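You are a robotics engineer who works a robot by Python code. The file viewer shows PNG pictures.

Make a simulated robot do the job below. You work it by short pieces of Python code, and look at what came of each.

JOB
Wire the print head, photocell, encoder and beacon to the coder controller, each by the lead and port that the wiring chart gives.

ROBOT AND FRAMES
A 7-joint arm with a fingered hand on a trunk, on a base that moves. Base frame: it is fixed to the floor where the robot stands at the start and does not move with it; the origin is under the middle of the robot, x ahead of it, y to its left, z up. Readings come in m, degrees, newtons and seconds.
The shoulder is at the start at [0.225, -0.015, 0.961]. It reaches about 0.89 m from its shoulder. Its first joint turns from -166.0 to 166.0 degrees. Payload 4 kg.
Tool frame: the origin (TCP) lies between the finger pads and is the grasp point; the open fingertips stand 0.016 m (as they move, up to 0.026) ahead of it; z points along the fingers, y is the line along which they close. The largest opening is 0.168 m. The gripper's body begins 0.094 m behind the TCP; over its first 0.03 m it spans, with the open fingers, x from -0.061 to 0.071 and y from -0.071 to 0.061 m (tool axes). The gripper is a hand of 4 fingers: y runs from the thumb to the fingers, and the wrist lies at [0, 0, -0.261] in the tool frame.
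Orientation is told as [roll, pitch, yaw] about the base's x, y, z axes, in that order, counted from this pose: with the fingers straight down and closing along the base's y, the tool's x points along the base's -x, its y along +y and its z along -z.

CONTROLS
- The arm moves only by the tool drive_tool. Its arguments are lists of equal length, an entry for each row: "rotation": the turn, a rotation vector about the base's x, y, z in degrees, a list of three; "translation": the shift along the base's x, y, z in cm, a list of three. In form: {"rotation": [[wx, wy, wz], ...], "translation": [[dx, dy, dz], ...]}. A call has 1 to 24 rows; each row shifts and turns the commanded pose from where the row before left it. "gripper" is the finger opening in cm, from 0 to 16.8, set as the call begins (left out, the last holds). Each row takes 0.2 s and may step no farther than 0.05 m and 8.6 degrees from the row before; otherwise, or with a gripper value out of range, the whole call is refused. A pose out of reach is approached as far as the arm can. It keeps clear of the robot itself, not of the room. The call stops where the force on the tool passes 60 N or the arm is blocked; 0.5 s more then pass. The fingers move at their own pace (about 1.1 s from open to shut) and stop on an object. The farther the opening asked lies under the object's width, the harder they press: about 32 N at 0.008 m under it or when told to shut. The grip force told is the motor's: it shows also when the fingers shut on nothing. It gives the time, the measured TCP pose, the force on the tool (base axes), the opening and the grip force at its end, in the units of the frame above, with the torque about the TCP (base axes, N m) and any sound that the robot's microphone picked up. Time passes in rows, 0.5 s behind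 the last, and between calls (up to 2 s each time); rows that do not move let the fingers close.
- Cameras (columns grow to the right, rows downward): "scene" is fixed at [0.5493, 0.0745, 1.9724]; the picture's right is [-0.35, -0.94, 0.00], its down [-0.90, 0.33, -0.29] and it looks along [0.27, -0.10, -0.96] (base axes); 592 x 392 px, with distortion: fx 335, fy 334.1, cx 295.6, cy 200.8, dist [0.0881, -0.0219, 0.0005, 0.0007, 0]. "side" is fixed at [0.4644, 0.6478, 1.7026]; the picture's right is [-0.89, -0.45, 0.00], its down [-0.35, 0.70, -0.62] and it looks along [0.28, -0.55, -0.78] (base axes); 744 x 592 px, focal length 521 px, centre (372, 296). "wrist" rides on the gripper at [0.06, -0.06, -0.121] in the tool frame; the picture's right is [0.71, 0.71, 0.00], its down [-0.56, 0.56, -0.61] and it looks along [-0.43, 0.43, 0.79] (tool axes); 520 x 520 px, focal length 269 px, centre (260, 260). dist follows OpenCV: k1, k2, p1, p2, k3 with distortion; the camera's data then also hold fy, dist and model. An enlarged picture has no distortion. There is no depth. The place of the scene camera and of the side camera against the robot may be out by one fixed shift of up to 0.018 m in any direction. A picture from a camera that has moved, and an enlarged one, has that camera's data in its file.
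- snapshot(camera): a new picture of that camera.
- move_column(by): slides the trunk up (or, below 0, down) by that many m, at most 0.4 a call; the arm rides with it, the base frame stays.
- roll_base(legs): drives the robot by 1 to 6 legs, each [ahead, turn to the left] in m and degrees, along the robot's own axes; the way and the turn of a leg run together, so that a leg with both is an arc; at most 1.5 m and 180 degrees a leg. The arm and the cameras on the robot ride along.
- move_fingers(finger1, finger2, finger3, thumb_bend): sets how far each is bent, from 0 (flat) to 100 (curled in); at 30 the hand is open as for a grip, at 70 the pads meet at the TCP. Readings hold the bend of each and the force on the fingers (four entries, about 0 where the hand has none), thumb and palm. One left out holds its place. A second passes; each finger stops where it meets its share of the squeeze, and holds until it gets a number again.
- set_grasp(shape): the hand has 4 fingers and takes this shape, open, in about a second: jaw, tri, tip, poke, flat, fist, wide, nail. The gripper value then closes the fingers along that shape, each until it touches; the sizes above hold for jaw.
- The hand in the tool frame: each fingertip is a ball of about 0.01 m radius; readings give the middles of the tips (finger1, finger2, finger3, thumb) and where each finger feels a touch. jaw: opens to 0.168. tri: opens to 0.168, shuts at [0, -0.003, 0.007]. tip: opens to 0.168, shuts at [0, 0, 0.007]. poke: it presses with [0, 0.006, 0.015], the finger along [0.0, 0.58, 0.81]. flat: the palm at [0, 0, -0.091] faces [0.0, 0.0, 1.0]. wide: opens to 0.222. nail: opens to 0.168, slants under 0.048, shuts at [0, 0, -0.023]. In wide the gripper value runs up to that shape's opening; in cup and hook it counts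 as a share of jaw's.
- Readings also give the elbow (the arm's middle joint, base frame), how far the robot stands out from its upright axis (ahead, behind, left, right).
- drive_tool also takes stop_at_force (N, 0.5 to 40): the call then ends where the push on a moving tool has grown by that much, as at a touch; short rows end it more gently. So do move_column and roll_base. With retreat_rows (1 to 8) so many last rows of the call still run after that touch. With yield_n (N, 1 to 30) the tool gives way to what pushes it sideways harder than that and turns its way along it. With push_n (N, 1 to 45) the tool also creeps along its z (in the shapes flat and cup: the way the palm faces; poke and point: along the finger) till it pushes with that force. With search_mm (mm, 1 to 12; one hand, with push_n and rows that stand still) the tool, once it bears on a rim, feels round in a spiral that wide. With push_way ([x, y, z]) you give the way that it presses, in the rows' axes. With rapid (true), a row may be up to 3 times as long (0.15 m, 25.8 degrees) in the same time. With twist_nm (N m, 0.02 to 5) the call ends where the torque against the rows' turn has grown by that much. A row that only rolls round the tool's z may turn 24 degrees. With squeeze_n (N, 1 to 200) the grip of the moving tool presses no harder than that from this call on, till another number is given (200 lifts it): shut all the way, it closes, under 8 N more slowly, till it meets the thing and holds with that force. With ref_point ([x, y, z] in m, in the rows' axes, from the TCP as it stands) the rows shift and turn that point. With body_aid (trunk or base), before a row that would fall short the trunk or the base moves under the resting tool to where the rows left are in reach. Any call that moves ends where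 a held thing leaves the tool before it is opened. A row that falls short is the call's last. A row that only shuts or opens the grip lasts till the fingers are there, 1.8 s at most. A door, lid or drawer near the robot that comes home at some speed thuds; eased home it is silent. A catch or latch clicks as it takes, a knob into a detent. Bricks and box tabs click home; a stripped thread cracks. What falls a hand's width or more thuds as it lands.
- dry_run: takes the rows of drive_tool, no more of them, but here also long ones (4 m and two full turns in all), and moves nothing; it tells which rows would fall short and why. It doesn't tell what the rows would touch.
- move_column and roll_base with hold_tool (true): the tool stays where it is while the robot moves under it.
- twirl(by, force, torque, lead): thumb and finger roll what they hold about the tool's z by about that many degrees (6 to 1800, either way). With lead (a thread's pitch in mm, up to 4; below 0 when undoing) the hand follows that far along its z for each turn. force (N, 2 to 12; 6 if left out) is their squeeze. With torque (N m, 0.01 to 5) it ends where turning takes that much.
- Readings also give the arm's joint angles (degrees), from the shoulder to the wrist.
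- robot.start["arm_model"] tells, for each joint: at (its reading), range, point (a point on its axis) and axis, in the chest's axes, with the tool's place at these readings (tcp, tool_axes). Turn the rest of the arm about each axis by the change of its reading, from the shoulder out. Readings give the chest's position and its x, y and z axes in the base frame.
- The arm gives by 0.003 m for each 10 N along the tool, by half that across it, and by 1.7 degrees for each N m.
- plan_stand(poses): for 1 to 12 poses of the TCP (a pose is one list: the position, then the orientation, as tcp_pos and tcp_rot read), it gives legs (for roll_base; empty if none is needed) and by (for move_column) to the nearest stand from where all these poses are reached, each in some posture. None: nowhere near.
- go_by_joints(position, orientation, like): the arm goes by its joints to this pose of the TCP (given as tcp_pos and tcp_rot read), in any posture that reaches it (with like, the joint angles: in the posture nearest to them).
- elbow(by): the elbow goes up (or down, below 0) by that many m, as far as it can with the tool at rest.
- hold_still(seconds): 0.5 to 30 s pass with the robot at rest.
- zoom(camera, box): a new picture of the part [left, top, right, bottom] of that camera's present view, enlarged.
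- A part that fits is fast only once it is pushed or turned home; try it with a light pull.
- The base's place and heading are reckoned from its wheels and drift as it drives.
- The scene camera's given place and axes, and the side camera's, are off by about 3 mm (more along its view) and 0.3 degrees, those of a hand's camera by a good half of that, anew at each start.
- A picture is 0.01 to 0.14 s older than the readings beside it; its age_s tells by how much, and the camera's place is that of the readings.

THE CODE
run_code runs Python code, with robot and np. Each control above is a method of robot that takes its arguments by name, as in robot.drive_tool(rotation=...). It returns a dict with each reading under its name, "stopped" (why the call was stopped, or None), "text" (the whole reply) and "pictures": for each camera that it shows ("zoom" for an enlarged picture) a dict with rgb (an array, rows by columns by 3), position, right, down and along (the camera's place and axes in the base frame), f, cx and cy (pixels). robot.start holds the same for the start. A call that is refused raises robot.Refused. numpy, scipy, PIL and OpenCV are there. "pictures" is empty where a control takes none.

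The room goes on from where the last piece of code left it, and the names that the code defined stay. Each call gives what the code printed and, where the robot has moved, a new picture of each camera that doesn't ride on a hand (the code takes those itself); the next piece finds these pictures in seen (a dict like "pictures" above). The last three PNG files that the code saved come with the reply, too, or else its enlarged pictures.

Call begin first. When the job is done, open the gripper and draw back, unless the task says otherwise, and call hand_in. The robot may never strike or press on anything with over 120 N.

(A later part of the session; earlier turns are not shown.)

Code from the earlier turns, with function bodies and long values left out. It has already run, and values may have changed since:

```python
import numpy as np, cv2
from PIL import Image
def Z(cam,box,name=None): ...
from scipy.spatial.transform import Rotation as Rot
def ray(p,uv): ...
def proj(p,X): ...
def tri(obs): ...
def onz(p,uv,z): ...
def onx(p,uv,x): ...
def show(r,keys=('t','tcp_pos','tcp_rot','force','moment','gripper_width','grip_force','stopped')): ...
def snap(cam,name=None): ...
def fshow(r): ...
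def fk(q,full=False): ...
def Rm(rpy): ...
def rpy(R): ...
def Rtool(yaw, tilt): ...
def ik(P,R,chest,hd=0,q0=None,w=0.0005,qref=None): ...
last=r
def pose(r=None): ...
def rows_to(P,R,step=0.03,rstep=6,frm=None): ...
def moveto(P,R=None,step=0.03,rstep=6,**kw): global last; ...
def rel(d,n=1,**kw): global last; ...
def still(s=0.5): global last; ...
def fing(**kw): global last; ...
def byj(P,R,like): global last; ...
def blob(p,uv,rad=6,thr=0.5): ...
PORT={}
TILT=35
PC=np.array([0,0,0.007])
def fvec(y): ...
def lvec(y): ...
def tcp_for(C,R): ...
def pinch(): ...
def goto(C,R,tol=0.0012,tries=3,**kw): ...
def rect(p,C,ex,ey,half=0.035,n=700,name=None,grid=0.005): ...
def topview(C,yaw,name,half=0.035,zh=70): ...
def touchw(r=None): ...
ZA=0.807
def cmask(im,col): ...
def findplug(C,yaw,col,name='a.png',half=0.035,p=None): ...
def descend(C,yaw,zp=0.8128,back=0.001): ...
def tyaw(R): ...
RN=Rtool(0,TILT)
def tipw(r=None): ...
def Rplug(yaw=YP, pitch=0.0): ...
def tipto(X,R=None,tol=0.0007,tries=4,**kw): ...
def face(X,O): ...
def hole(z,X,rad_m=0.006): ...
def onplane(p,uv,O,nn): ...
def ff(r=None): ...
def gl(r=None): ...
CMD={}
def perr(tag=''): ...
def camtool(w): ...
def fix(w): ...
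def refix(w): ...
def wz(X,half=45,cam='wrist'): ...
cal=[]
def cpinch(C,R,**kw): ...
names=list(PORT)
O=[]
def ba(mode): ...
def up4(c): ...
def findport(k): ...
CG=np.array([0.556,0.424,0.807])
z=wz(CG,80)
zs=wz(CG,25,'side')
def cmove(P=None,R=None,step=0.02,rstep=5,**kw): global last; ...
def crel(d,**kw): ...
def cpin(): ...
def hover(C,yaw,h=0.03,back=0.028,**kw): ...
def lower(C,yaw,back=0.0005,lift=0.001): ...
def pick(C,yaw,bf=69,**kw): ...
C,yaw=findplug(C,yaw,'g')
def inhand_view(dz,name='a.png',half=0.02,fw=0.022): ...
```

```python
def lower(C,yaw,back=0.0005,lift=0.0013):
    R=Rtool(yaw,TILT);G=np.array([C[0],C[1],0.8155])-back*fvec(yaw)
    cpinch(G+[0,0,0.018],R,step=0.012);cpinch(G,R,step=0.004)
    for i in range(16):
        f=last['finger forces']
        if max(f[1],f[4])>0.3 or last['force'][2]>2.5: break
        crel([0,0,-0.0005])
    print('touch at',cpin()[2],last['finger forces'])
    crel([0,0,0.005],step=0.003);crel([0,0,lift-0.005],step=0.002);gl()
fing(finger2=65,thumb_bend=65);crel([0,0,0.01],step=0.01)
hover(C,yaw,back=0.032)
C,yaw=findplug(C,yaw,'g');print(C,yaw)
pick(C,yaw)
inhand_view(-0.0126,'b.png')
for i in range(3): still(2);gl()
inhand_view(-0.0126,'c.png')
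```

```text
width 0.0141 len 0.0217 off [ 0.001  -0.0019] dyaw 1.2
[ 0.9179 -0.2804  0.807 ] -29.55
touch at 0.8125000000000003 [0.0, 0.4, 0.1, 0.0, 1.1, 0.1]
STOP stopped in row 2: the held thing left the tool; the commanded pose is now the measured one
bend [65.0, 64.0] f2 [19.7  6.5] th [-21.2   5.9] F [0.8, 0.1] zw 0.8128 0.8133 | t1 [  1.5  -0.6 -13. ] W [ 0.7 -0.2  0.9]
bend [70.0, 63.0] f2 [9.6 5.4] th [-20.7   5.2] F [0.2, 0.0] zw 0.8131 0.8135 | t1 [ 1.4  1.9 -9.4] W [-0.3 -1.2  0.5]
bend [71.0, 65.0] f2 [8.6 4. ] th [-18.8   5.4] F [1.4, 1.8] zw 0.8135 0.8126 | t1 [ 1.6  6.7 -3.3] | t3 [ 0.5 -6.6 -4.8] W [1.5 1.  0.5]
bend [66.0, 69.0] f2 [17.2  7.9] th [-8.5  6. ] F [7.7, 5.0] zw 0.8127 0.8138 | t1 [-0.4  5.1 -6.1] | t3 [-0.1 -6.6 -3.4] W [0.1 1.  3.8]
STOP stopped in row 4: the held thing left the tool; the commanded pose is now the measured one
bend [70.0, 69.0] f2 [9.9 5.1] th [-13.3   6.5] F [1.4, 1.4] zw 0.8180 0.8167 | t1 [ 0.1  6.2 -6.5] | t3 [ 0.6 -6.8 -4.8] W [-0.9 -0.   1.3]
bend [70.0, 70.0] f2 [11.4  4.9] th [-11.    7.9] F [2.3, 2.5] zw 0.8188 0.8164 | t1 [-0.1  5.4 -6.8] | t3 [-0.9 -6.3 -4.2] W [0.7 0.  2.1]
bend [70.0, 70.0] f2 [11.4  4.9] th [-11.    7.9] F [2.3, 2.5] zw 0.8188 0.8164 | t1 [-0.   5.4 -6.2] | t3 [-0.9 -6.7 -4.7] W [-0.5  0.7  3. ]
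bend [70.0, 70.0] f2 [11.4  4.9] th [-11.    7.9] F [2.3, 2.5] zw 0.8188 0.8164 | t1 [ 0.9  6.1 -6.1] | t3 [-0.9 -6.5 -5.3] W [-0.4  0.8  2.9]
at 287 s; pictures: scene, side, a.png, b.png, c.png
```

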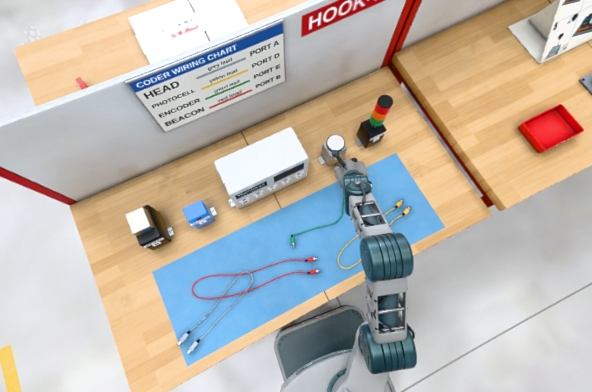

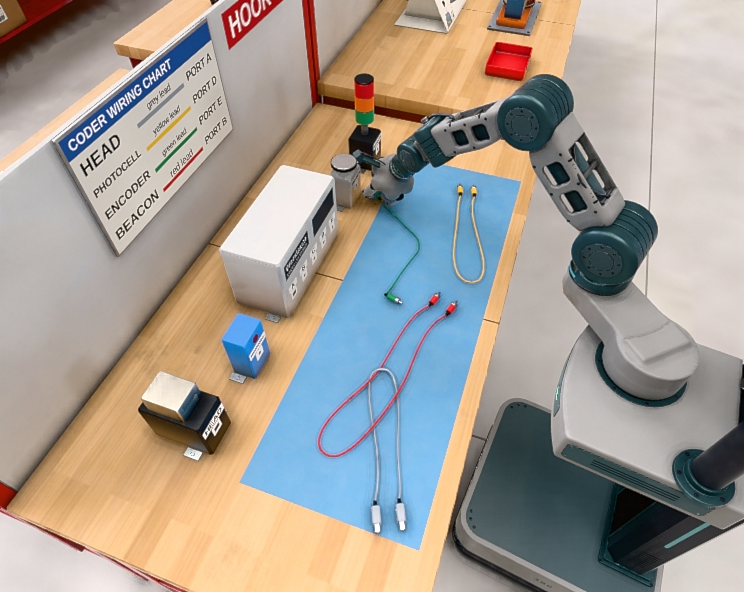

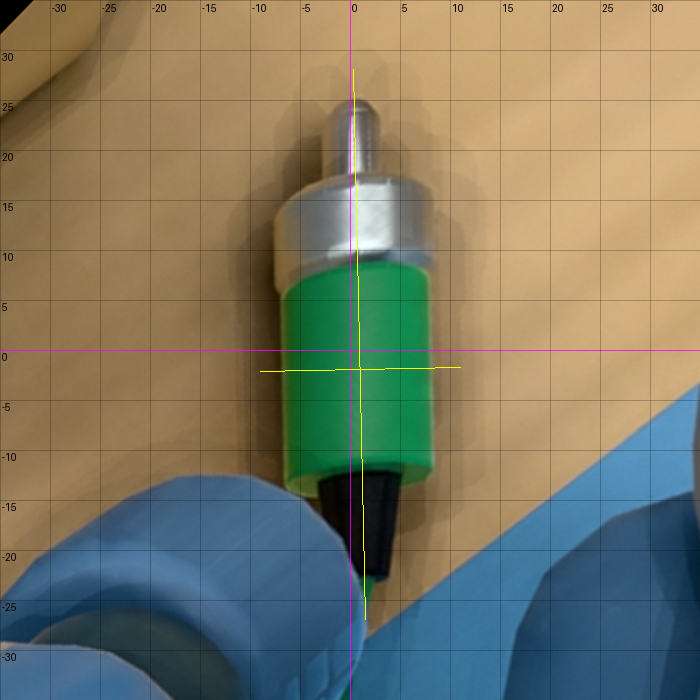

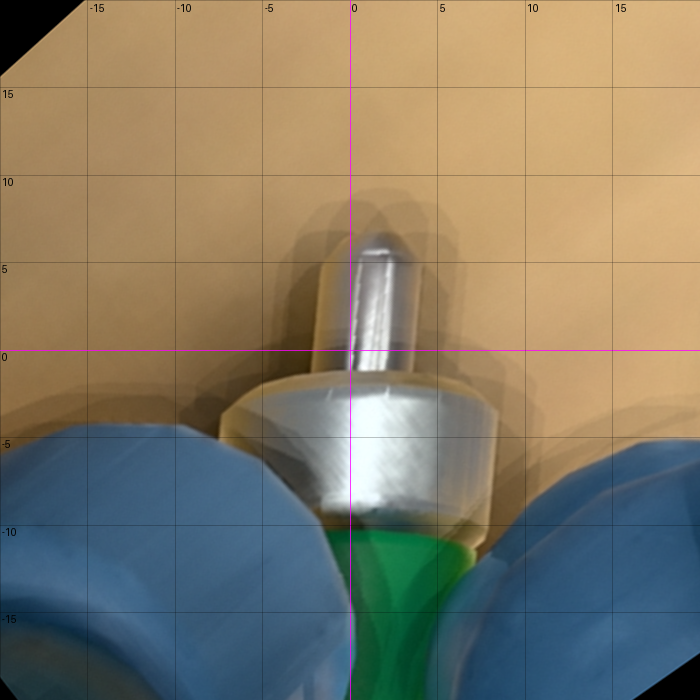

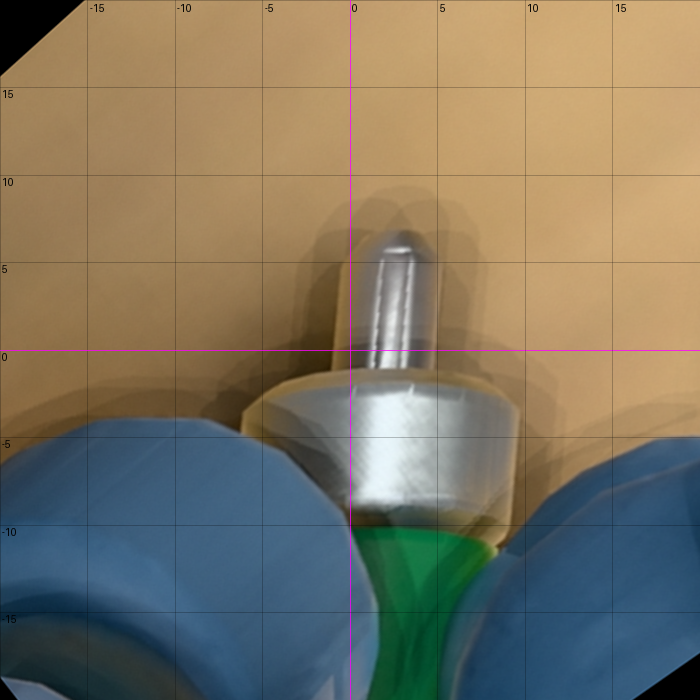

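```python
def sync():
    P,R=CMD['P'].copy(),CMD['R'].copy()
    byj(P,R,last['joint angles'])
def lower(C,yaw,back=0.0005,zp=0.8137,R=None):
    R=Rtool(yaw,TILT) if R is None else R;G=np.array([C[0],C[1],zp])-back*fvec(yaw)
    cpinch(G+[0,0,0.018],R,step=0.012);cpinch(G+[0,0,0.009],R,step=0.004)
    e=[]
    for i in range(6):
        crel([0,0,-0.001]);e.append(pose()[0]-CMD['P'])
    e=np.array(e);print('offset',np.round(e.mean(0)*1000,1),np.round(e.std(0)*1000,1))
    cpinch(G-[0,0,e[:,2].mean()],R,step=0.001);gl()
def pick(C,yaw,bs=(66,67,68,69),**kw):
    lower(C,yaw,**kw)
    for b in bs:
        fing(finger2=b,thumb_bend=b);gl()
    crel([0,0,0.012],step=0.003);gl()
fing(finger2=65,thumb_bend=65);crel([0,0,0.01],step=0.01)
hover(C,yaw,back=0.032);sync();cmove()
C,yaw=findplug(C,yaw,'g');print(C,yaw)
pick(C,yaw)
inhand_view(-0.0126,'b.png')
for i in range(3): still(2);gl()
inhand_view(-0.0126,'c.png')
```

```text
width 0.0139 len 0.0219 off [0.0009 0.0001] dyaw -5.5
[ 0.9175 -0.2812  0.807 ] -35.05
offset [-0.3  0.7 -0.8] [0.4 0.8 0.4]
bend [65.0, 65.0] f2 [20.3  6.1] th [-20.2   6.5] F [0.1, 0.1] zw 0.8152 0.8144 W [-0.6 -0.   0.4]
bend [66.0, 66.0] f2 [17.6  5.6] th [-18.1   6.8] F [0.1, 0.0] zw 0.8151 0.8145 W [-0.6  0.3  0.4]
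bend [67.0, 67.0] f2 [16.1  4.4] th [-15.8   7.4] F [0.0, 0.1] zw 0.8160 0.8133 W [ 0.4 -1.1  0.6]
bend [68.0, 69.0] f2 [13.  8.] th [-13.1   6.9] F [1.8, 2.0] zw 0.8136 0.8147 | t1 [ 0.4  7.1 -3.6] | t3 [ 0.8 -6.5 -4.1] W [-1.1 -1.1  0.9]
bend [69.0, 69.0] f2 [12.   7.1] th [-13.1   6.9] F [1.4, 3.0] zw 0.8145 0.8145 | t1 [-0.7  6.7 -3.8] | t3 [-0.3 -6.5 -4.7] W [0.3 1.  2. ]
STOP stopped in row 5: the held thing left the tool; the commanded pose is now the measured one
bend [69.0, 69.0] f2 [11.   7.2] th [-12.9   6.7] F [0.0, 0.0] zw 0.8221 0.8226 W [0.1 0.2 0.1]
bend [69.0, 69.0] f2 [11.   7.2] th [-12.9   6.7] F [0.1, 0.1] zw 0.8221 0.8226 W [ 0.4  0.4 -0.6]
bend [69.0, 69.0] f2 [11.   7.2] th [-12.9   6.7] F [0.1, 0.1] zw 0.8221 0.8226 W [0.7 0.6 1. ]
bend [69.0, 69.0] f2 [11.   7.2] th [-12.9   6.7] F [0.0, 0.0] zw 0.8221 0.8226 W [0.2 0.3 0.1]
at 310 s; pictures: scene, side, a.png, b.png, c.png
```

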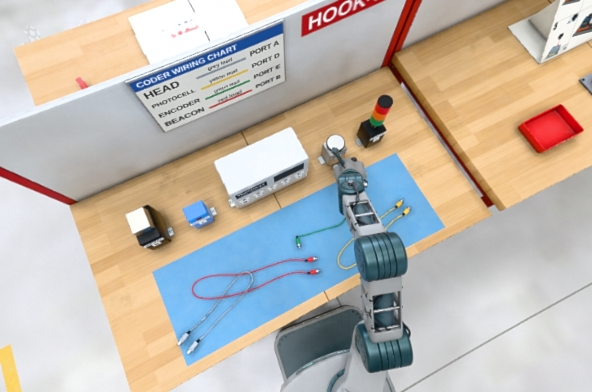

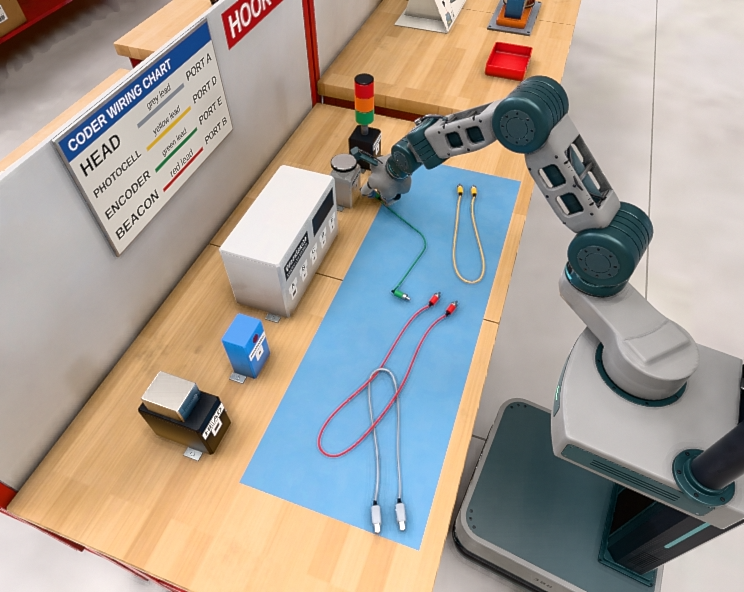

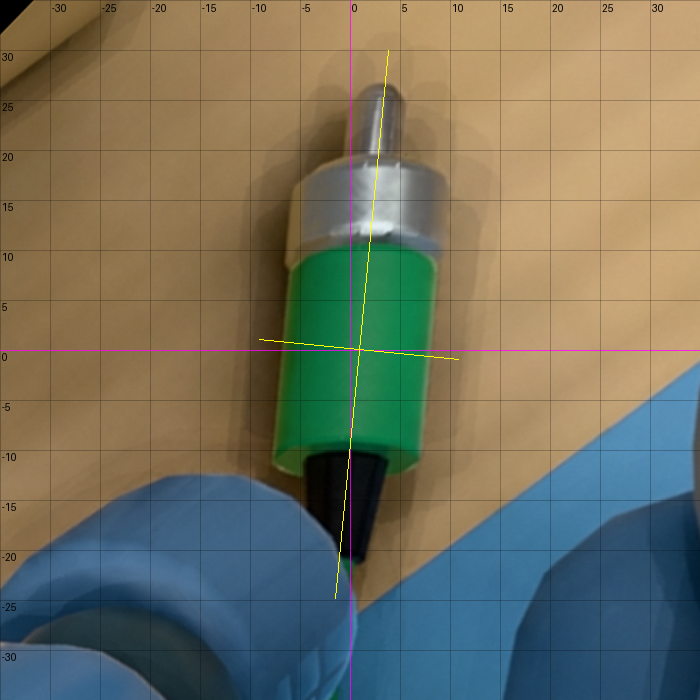

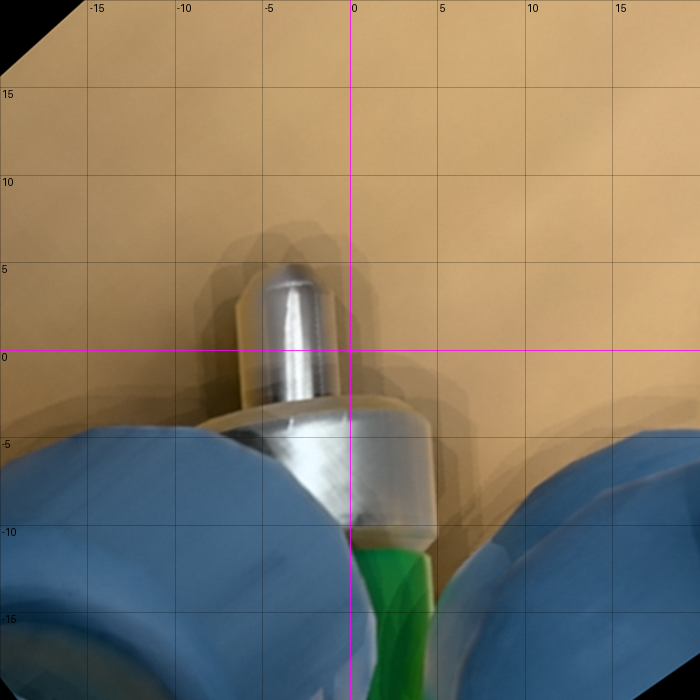

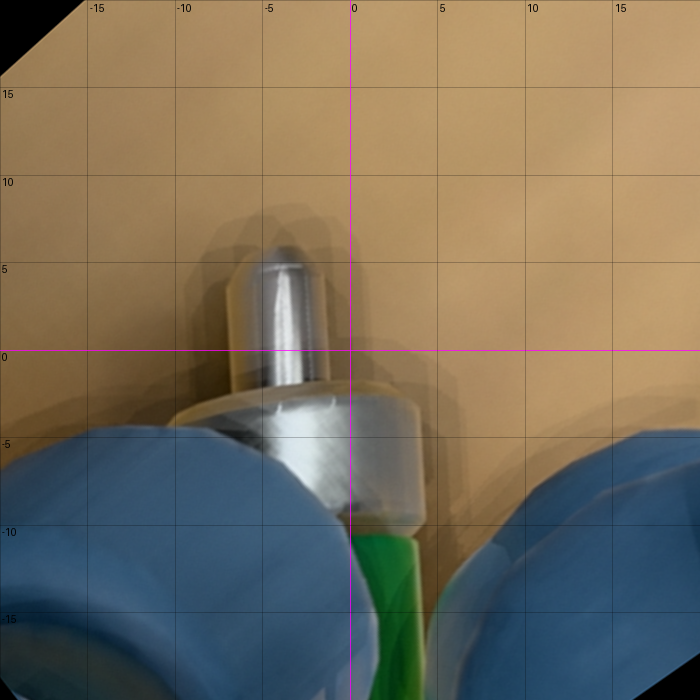

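```python
fing(finger2=65,thumb_bend=65);crel([0,0,0.01],step=0.01)
hover(C,yaw,back=0.032);sync();cmove()
C,yaw=findplug(C,yaw,'g');print(C,yaw)
# offset of the side camera, from the sockets
zs=wz(PORT['C'],49,'side')
print({k:np.round(proj(zs,PORT[k]),1) for k in 'ABCDE'});Image.fromarray(zs['rgb']).save('b.png')
zs=Z('side',[340,170,520,330],'c.png')
```

```text
width 0.0140 len 0.0215 off [ 0.0001 -0.0013] dyaw 3.2
[ 0.9164 -0.2805  0.807 ] -31.799999999999997
{'A': array([254.1, 507.5]), 'B': array([316.5, 398.2]), 'C': array([376.6, 296.5]), 'D': array([433.8, 201.2]), 'E': array([483.2, 109.7])}
at 313 s; pictures: scene, side, a.png, b.png, c.png
```

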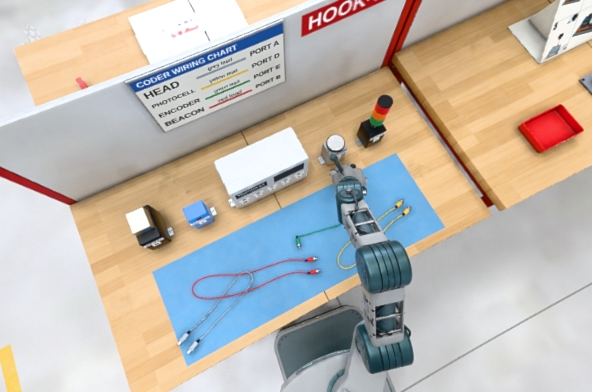

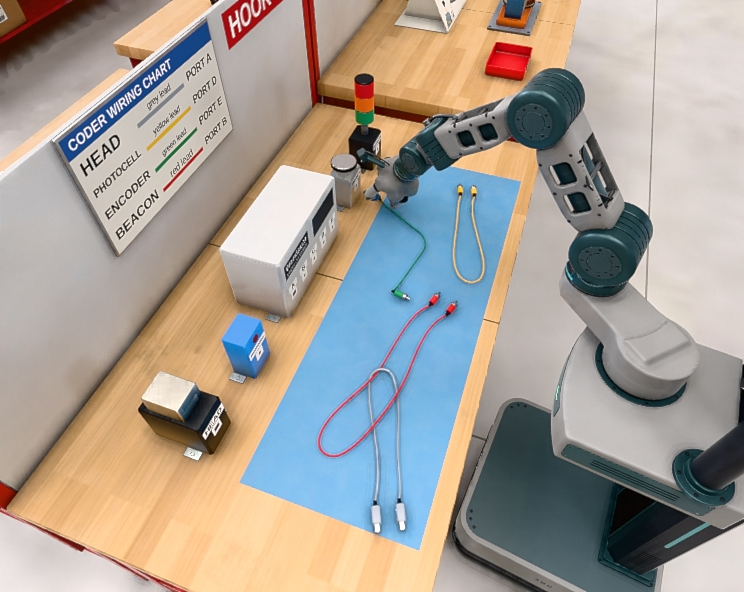

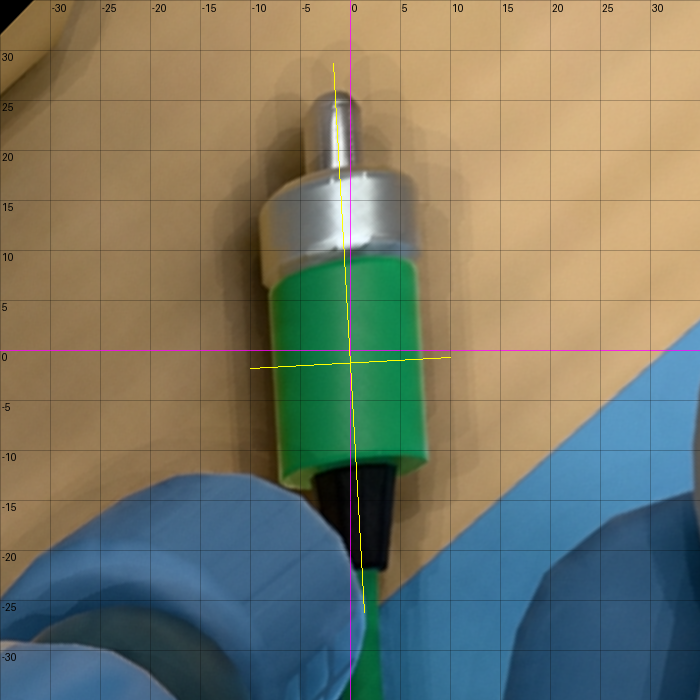

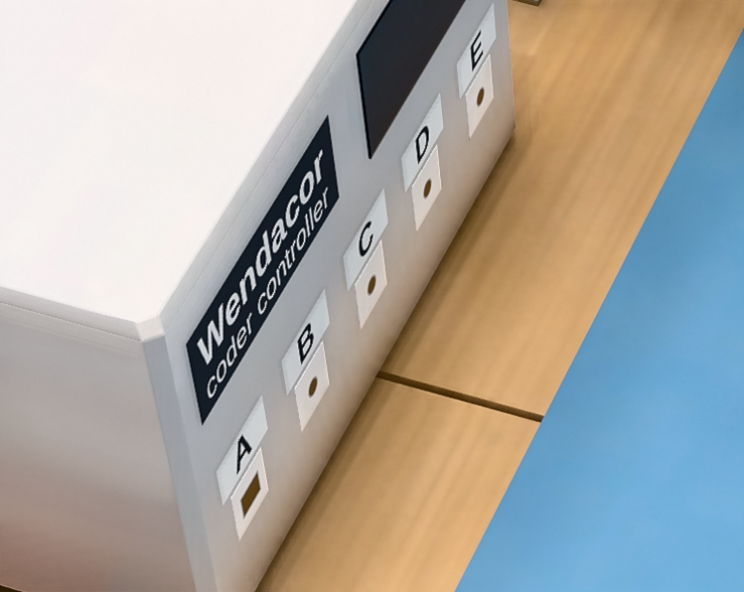

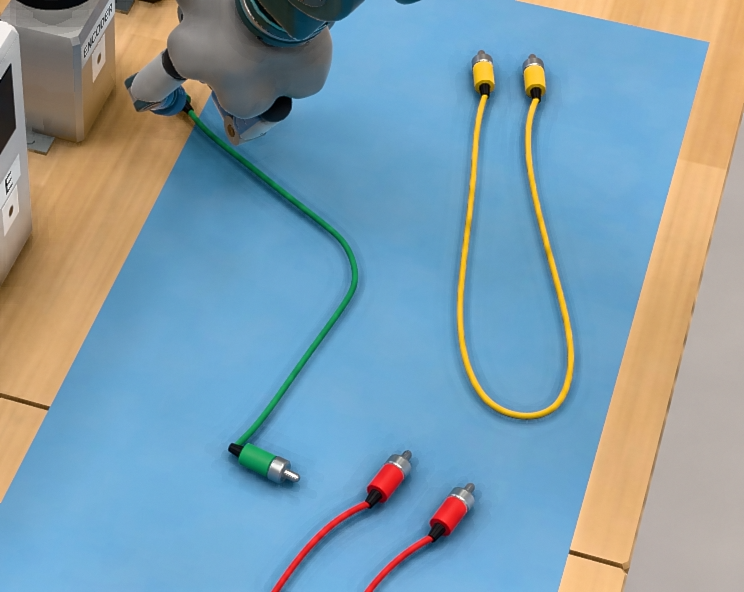

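```python
lower(C,yaw,zp=0.8135)
fing(finger2=85,thumb_bend=85);gl();still(0.5);gl()
zgr=CMD['P'][2]
crel([0,0,0.012],step=0.003);gl();still(1);gl()
print('dz nominal',ZA-zgr)
inhand_view(-0.0126,'a.png')
```

```text
offset [-0.3  0.5 -0.1] [0.7 0.7 0.4]
bend [65.0, 65.0] f2 [20.8  6.4] th [-20.    6.3] F [0.0, 0.0] zw 0.8135 0.8140 W [0.  0.  0.4]
bend [68.0, 86.0] f2 [16.  4.] th [ 5.9 -5.4] F [0.0, 0.0] zw 0.8165 0.8247 W [ 0.1 -0.7  1.1]
bend [68.0, 87.0] f2 [16.  4.] th [ 5.9 -5.4] F [0.1, 0.1] zw 0.8162 0.8244 W [-0.2 -1.6  0.7]
bend [68.0, 87.0] f2 [16.  4.] th [ 5.9 -5.4] F [0.0, 0.0] zw 0.8293 0.8375 W [-0.5  0.5 -0.1]
bend [68.0, 87.0] f2 [16.  4.] th [ 5.9 -5.4] F [0.0, 0.0] zw 0.8295 0.8377 W [-0.4 -0.6  0.4]
dz nominal -0.012301461953379222
at 323 s; pictures: scene, side, a.png
```

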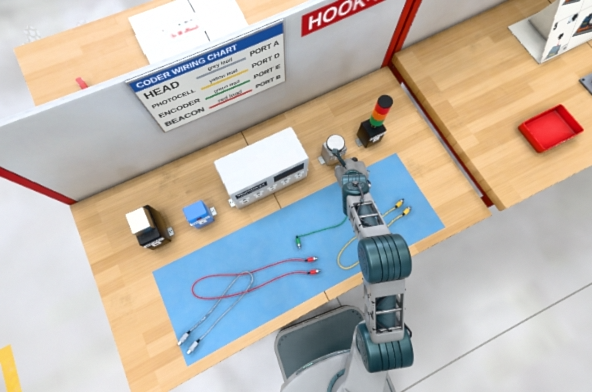

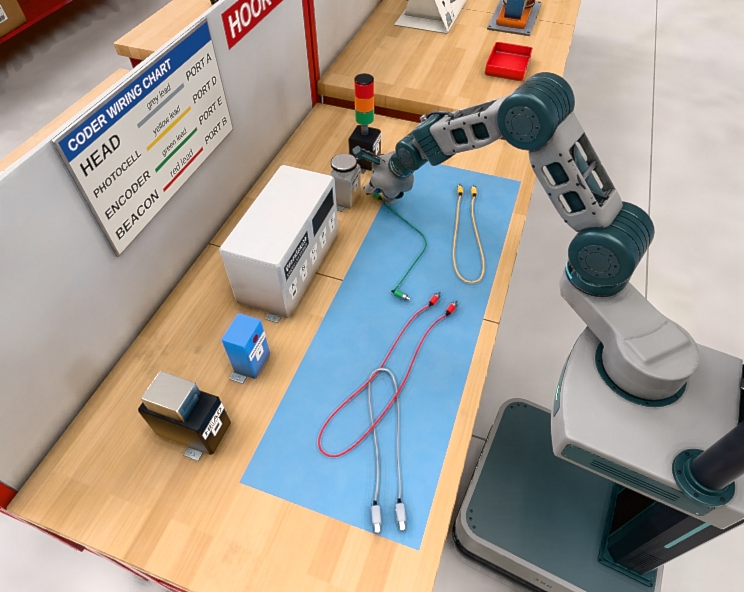

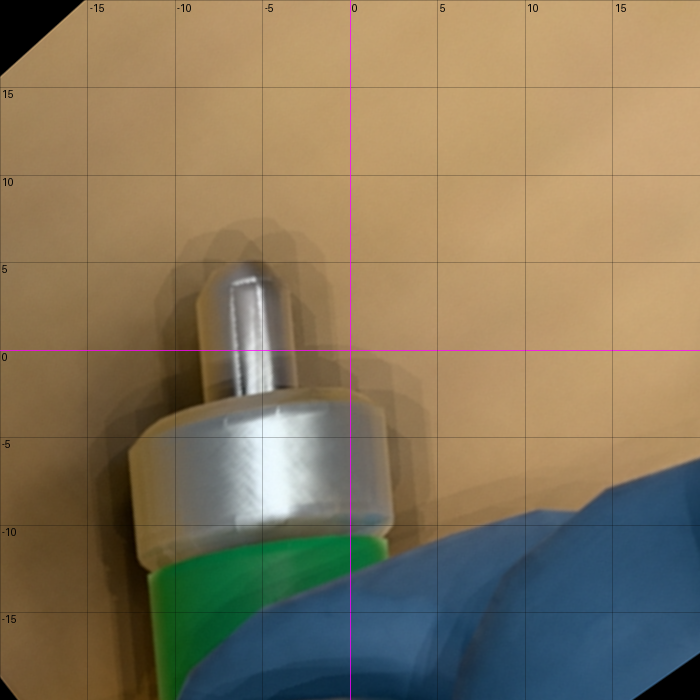

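```python
fing(finger2=55,thumb_bend=55)
crel(-0.04*fvec(yaw)+[0,0,0.06])
fing(finger2=45,thumb_bend=45,finger3=45);still(0.5);fshow(last)
fing(finger1=45);still(0.8);fshow(last)
fing(finger2=100);still(1);fshow(last)
fing(finger3=95);still(1);fshow(last)
fing(finger1=62,thumb_bend=62);still(0.5);fshow(last)
Rz45=Rot.from_euler('z',45,degrees=True).as_matrix()
Rtool0=Rtool
def Rtool(yaw,tilt,roll=0): 
    return Rot.from_rotvec(np.radians(roll)*fvec(yaw)).as_matrix()@Rtool0(yaw,tilt)@Rz45
TILT=49;PC=np.array([0.0099,-0.0099,0.007]);RN=Rtool(0,TILT)
def gl(r=None):
    r=r or last;p,R=pose(r);t=np.array(r['fingertips']);T=r.get('touch') or [None]*4
    Rn=R@RN.T
    s='bend %s f1 %s th %s F %s zw %.4f %.4f'%(r['bend'][0::3],np.round(t[0,[0,2]]*1000,1),np.round(t[3,1:]*1000,1),r['finger forces'],(p+R@t[0])[2],(p+R@t[3])[2])
    for i in range(4):
        if T[i] is not None: s+=' | t%d %s'%(i,np.round(1000*RN@(np.array(T[i])-t[i]),1))
    print(s,'W',np.round(Rn.T@np.array(r['force']),1))
hover(C,yaw,h=0.035,back=0.03);perr();print(last['joint angles'])
snap('wrist','b.png')
C,yaw=findplug(C,yaw,'g');print(C,yaw)
zs=wz(cpin(),49,'side');Image.fromarray(zs['rgb']).save('c.png')
```

```text
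bend [100.0, 45.0, 52.0, 45.0] tips [[-0.024, -0.0002, -0.0518], [0.0, 0.0615, 0.0078], [-0.0467, -0.0006, 0.0076], [0.0002, -0.0615, 0.0063]] ff [0.1, 0.0, 0.0, 0.0, 0.0, 0.0] w 0.0743 fingers None
bend [53.0, 45.0, 45.0, 45.0] tips [[0.0451, -0.001, 0.0077], [0.0, 0.0615, 0.0078], [-0.0624, 0.0001, 0.0071], [0.0002, -0.0615, 0.0063]] ff [0.0, 0.1, 0.0, 0.1, 0.0, 0.1] w 0.0618 fingers None
bend [45.0, 95.0, 45.0, 45.0] tips [[0.0622, 0.0002, 0.0076], [-0.0007, -0.0213, -0.0429], [-0.0624, 0.0001, 0.0071], [0.0002, -0.0615, 0.0063]] ff [0.0, 0.0, 0.0, 0.0, 0.0, 0.0] w 0.0728 fingers None
bend [45.0, 100.0, 88.0, 45.0] tips [[0.0622, 0.0002, 0.0076], [0.0002, -0.0235, -0.0558], [0.0156, 0.0002, -0.0289], [0.0002, -0.0615, 0.0063]] ff [0.1, 0.0, 0.1, 0.0, 0.1, 0.0] w 0.0728 fingers None
bend [62.0, 100.0, 89.0, 62.0] tips [[0.0259, 0.0, 0.0063], [-0.0002, -0.0232, -0.0576], [0.0156, -0.0004, -0.0299], [-0.0003, -0.0262, 0.007]] ff [0.0, 0.0, 0.1, 0.0, 0.0, 0.0] w 0.0219 fingers None
 err [-0.4 -0.5  1.8] rot [ 0.2 -0.2 -0.1]
[33.3, -27.1, 32.4, 120.8, 19.8, -18.2, 159.0]
width 0.0133 len 0.0222 off [ 0.0007 -0.0003] dyaw 5.2
[ 0.9158 -0.2809  0.807 ] -26.549999999999997
at 338 s; pictures: scene, side, b.png, a.png, c.png
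```

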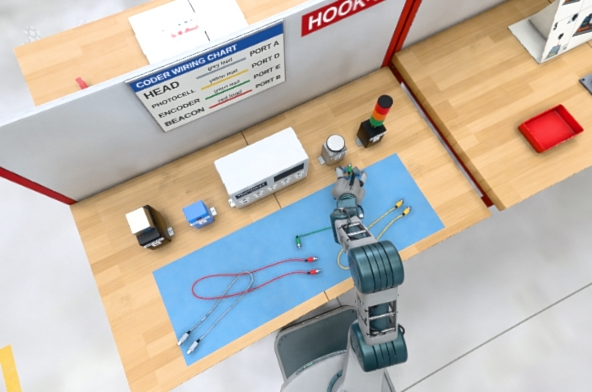

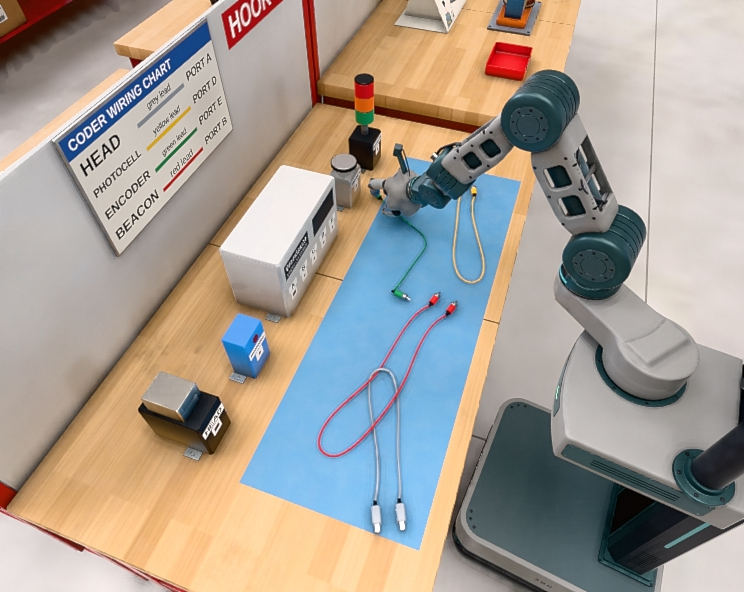

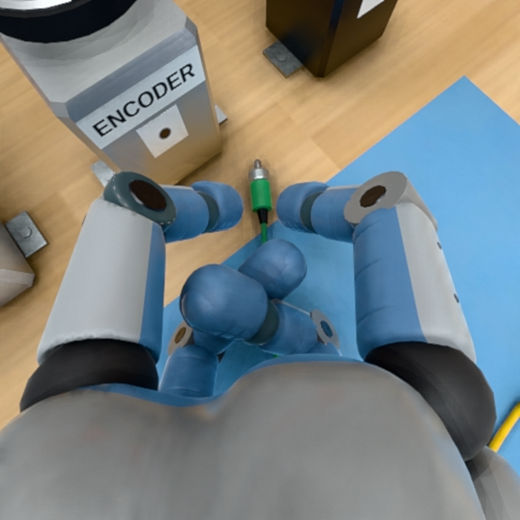

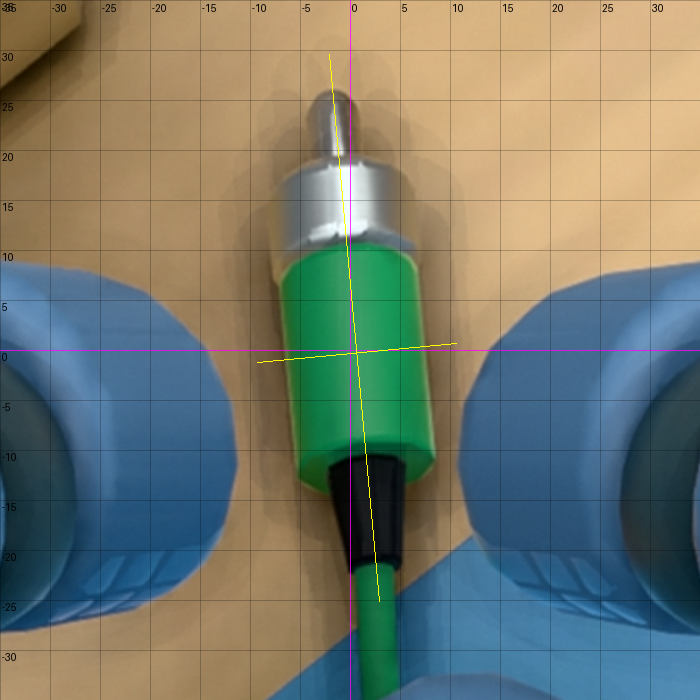

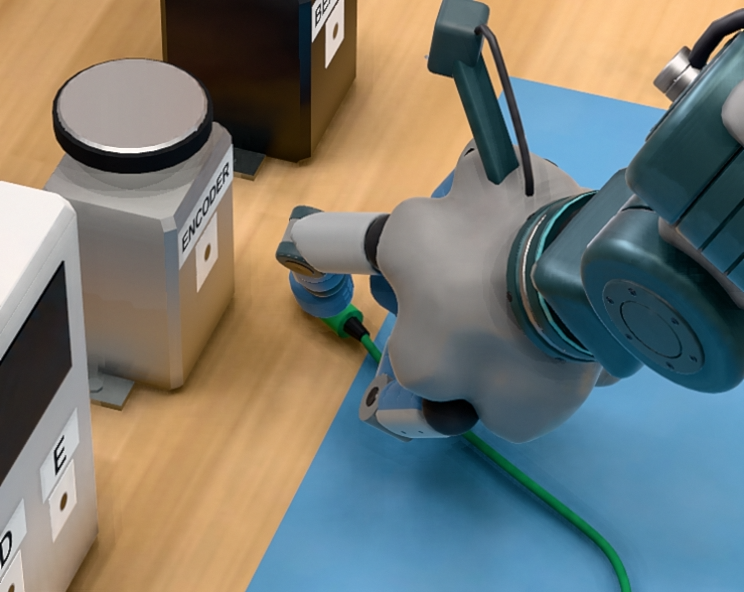

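```python
R=Rtool(yaw,TILT);G=np.array([C[0],C[1],0.8115])-0.000*fvec(yaw)
cpinch(G+[0,0,0.018],R,step=0.012);cpinch(G+[0,0,0.007],R,step=0.004)
e=[]
for i in range(12):
    crel([0,0,-0.001]);e.append(pose()[0]-CMD['P']);print(round(cpin()[2],4),end=' ');gl()
    if max(last['finger forces'])>0.3 or last['force'][2]>2.5: break
print(np.mean(e,0))
topview(C,yaw,'a.png')
zs=wz(cpin(),49,'side');Image.fromarray(zs['rgb']).save('c.png')
```

```text
0.8175 bend [62.0, 62.0] f1 [25.9  6.3] th [-26.2   7. ] F [0.0, 0.0, 0.1, 0.0, 0.0, 0.0] zw 0.8219 0.8214 W [-0.4 -0.4 -0. ]
0.8165 bend [62.0, 62.0] f1 [25.9  6.3] th [-26.2   7. ] F [0.0, 0.0, 0.0, 0.0, 0.0, 0.0] zw 0.8218 0.8213 W [0.1 0.2 0.4]
0.8155 bend [62.0, 62.0] f1 [25.9  6.3] th [-26.2   7. ] F [0.1, 0.0, 0.0, 0.0, 0.0, 0.1] zw 0.8186 0.8181 W [-0.   0.3  0.5]
0.8145 bend [62.0, 62.0] f1 [25.9  6.3] th [-26.2   7. ] F [0.0, 0.0, 0.0, 0.0, 0.0, 0.0] zw 0.8184 0.8179 W [-0.6 -0.3 -0.7]
0.8135 bend [62.0, 62.0] f1 [25.9  6.3] th [-26.2   7. ] F [0.0, 0.1, 1.1, 0.0, 0.1, 0.1] zw 0.8185 0.8181 | t2 [-36.6  42.1 -35.2] W [0.8 0.  1. ]
[-0.0006 -0.0002  0.0006]
at 343 s; pictures: scene, side, a.png, c.png
```

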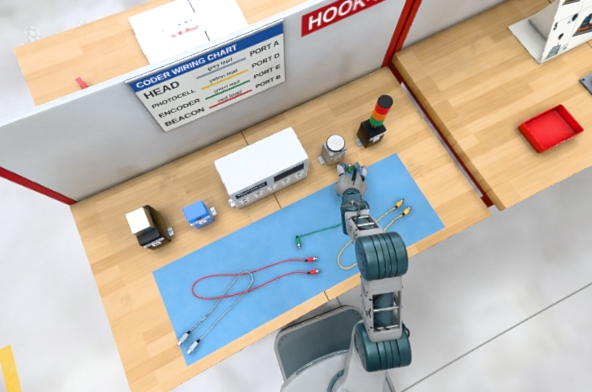

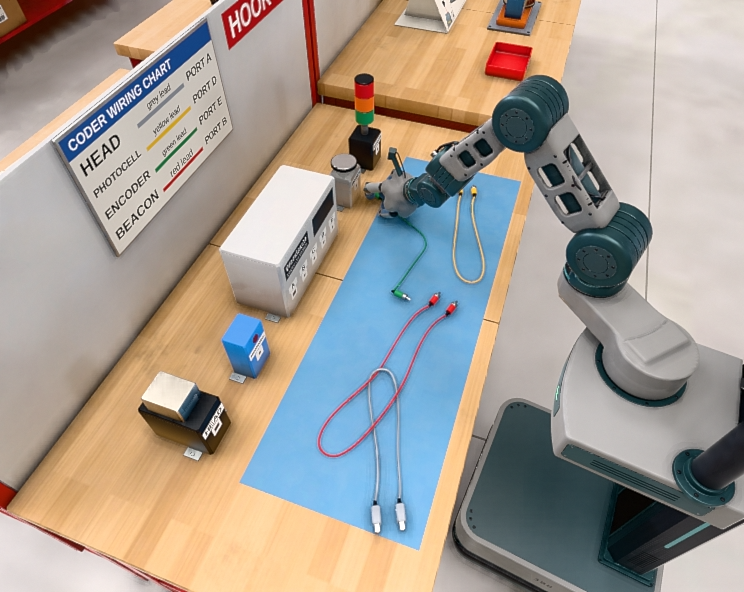

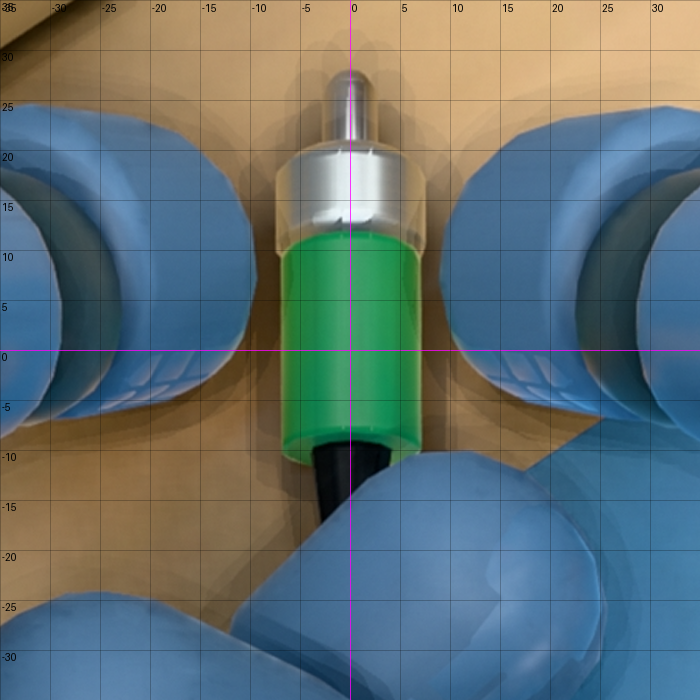

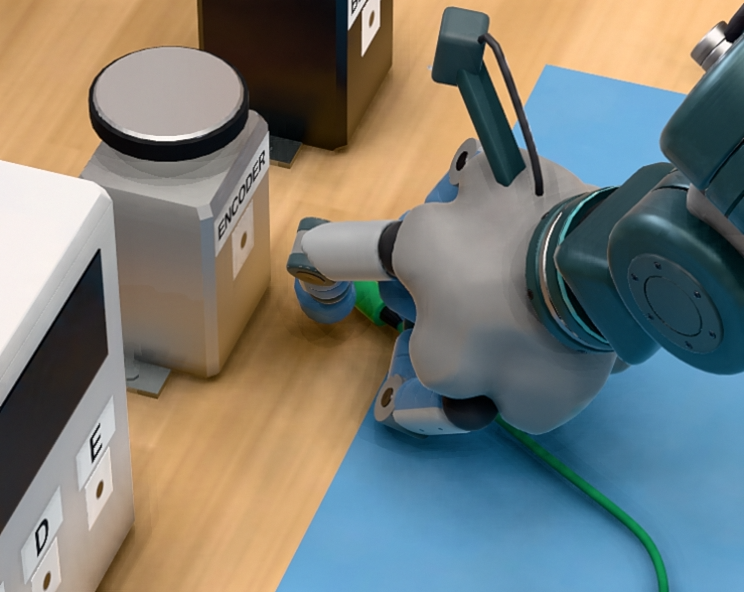

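```python
crel([0,0,0.005],step=0.003)
TILT=45;RN=Rtool(0,TILT)
def lower(C,yaw,back=0.0005,zp=0.8112,R=None):
    R=Rtool(yaw,TILT) if R is None else R;G=np.array([C[0],C[1],zp])-back*fvec(yaw)
    if np.linalg.norm(cpin()-G)>0.015: cpinch(G+[0,0,0.018],R,step=0.012)
    cpinch(G+[0,0,0.009],R,step=0.004)
    e=[]
    for i in range(6):
        crel([0,0,-0.001]);e.append(pose()[0]-CMD['P'])
    e=np.array(e);print('offset',np.round(e.mean(0)*1000,1),np.round(e.std(0)*1000,1))
    cpinch(G-[0,0,e[:,2].mean()],R,step=0.001);gl()
lower(C,yaw)
for b in (64,65,66,67):
    fing(finger1=b,thumb_bend=b);gl()
still(1);gl()
topview(C,yaw,'a.png')
```

```text
offset [-0.8 -0.3 -0.1] [0.4 0.4 0.3]
bend [62.0, 62.0] f1 [25.9  6.3] th [-26.2   7. ] F [0.1, 0.0, 0.0, 0.0, 0.0, 0.0] zw 0.8141 0.8136 W [-0.6  0.3 -0.3]
bend [64.0, 64.0] f1 [22.5  6. ] th [-22.7   7. ] F [0.0, 0.0, 0.0, 0.0, 0.0, 0.0] zw 0.8128 0.8124 W [0.  0.4 0.1]
bend [65.0, 66.0] f1 [19.5  7.7] th [-20.2   6.6] F [2.9, 0.0, 0.0, 0.0, 1.9, 0.1] zw 0.8111 0.8124 | t0 [ 0.1  7.4 -3. ] | t3 [ 0.5 -6.6 -4.7] W [-0.3 -0.6  1.4]
bend [65.0, 66.0] f1 [19.   7.9] th [-17.7   7.6] F [7.4, 0.0, 0.0, 0.0, 7.2, 0.0] zw 0.8115 0.8111 | t0 [-0.1  6.7 -2.4] | t3 [ 0.4 -6.9 -2.6] W [ 1.  -1.5  1.4]
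bend [65.0, 68.0] f1 [19.   7.9] th [-17.2   8.5] F [12.3, 0.0, 0.0, 0.0, 12.4, 0.0] zw 0.8120 0.8109 | t0 [ 0.6  6.2 -2.8] | t3 [-1.3 -6.5 -1.9] W [ 0.7 -0.7  3.5]
bend [65.0, 67.0] f1 [19.   7.9] th [-17.2   8.5] F [12.2, 0.0, 0.0, 0.0, 12.5, 0.0] zw 0.8120 0.8109 | t0 [-0.2  7.  -2.7] | t3 [-1.4 -6.3 -1.7] W [ 0.8 -0.   4.1]
at 354 s; pictures: scene, side, a.png
```

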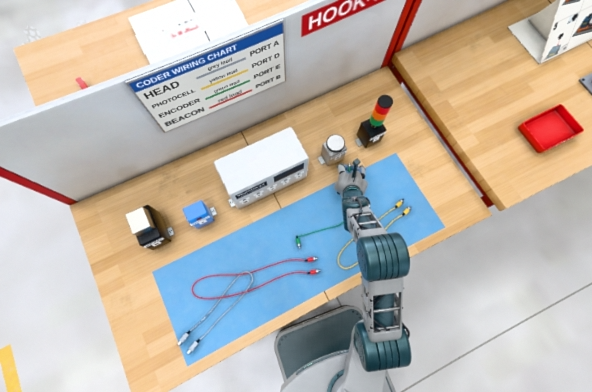

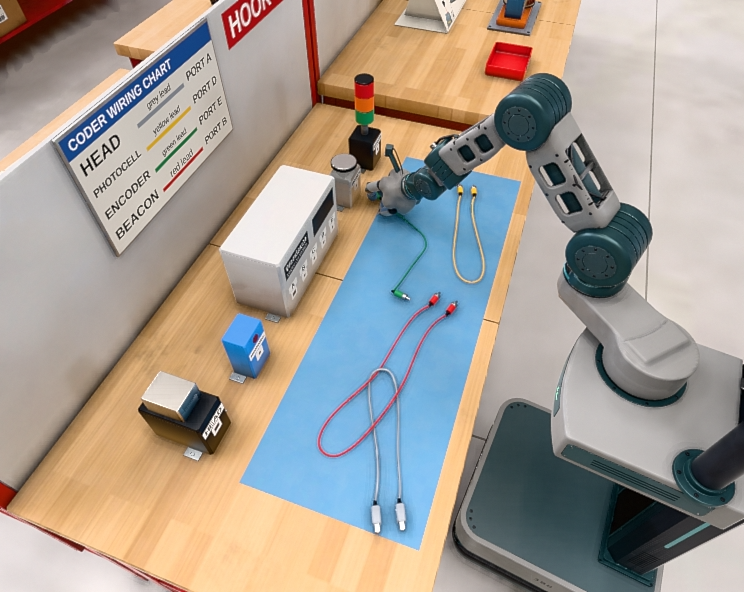

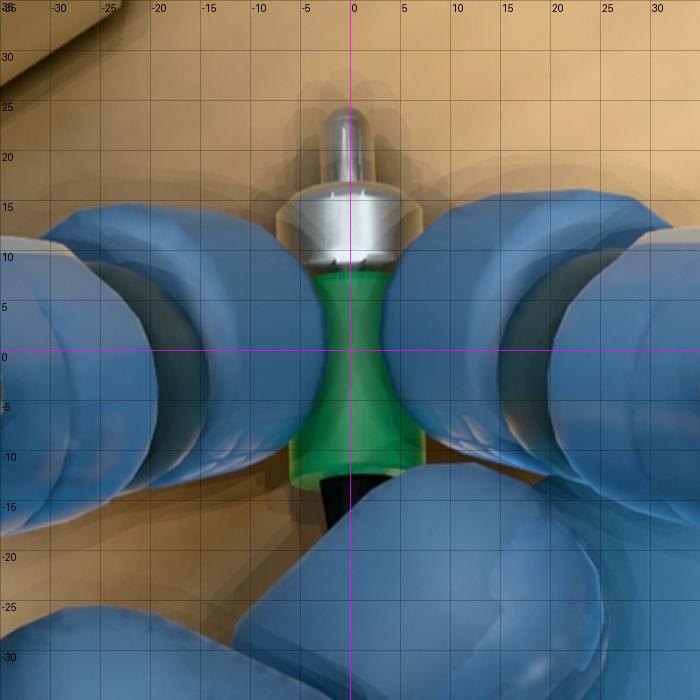

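```python
zgr=CMD['P'][2]
crel([0,0,0.012],step=0.003);gl()
DZ=ZA-zgr;print(DZ)
def inhand_view(dz,name='a.png',half=0.02,fw=0.028):
    p,R=CMD['P'],CMD['R'];f,l,u=(R@RN.T).T
    O=p+u*dz+f*fw
    z=wz(O,43);rect(z,O,-l,f,half=half,name=name)
    return z
inhand_view(DZ,'a.png')
for i in range(4): still(2);gl()
inhand_view(DZ,'b.png')
```

```text
bend [65.0, 67.0] f1 [19.   7.9] th [-15.2   7.3] F [11.9, 0.0, 0.1, 0.0, 11.8, 0.1] zw 0.8201 0.8186 | t0 [-0.1  6.  -2.6] | t3 [ 0.4 -5.9 -0.9] W [ 0.1  0.4 -0.4]
0.0006505050633882625
bend [65.0, 67.0] f1 [19.   7.9] th [-15.2   7.3] F [11.9, 0.0, 0.1, 0.1, 11.8, 0.0] zw 0.8200 0.8185 | t0 [ 0.7  6.8 -2.9] | t3 [ 1.1 -5.1 -1.5] W [0.  0.4 1. ]
bend [65.0, 67.0] f1 [19.   7.9] th [-15.2   7.3] F [11.9, 0.1, 0.0, 0.1, 11.8, 0.0] zw 0.8200 0.8185 | t0 [ 0.2  6.2 -2.7] | t3 [ 0.7 -5.3 -1.2] W [0.3 0.1 0.2]
bend [65.0, 67.0] f1 [19.   7.9] th [-15.2   7.3] F [11.8, 0.1, 0.0, 0.1, 11.9, 0.0] zw 0.8200 0.8185 | t0 [-0.2  6.2 -2.8] | t3 [ 0.8 -5.2 -0.9] W [-0.1 -0.  -0.7]
bend [65.0, 67.0] f1 [19.   7.9] th [-15.2   7.3] F [11.9, 0.0, 0.0, 0.1, 11.8, 0.0] zw 0.8200 0.8185 | t0 [ 0.2  5.9 -2.4] | t3 [ 1.1 -5.7 -1.4] W [-0.1 -0.3 -0.6]
at 363 s; pictures: scene, side, a.png, b.png
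```

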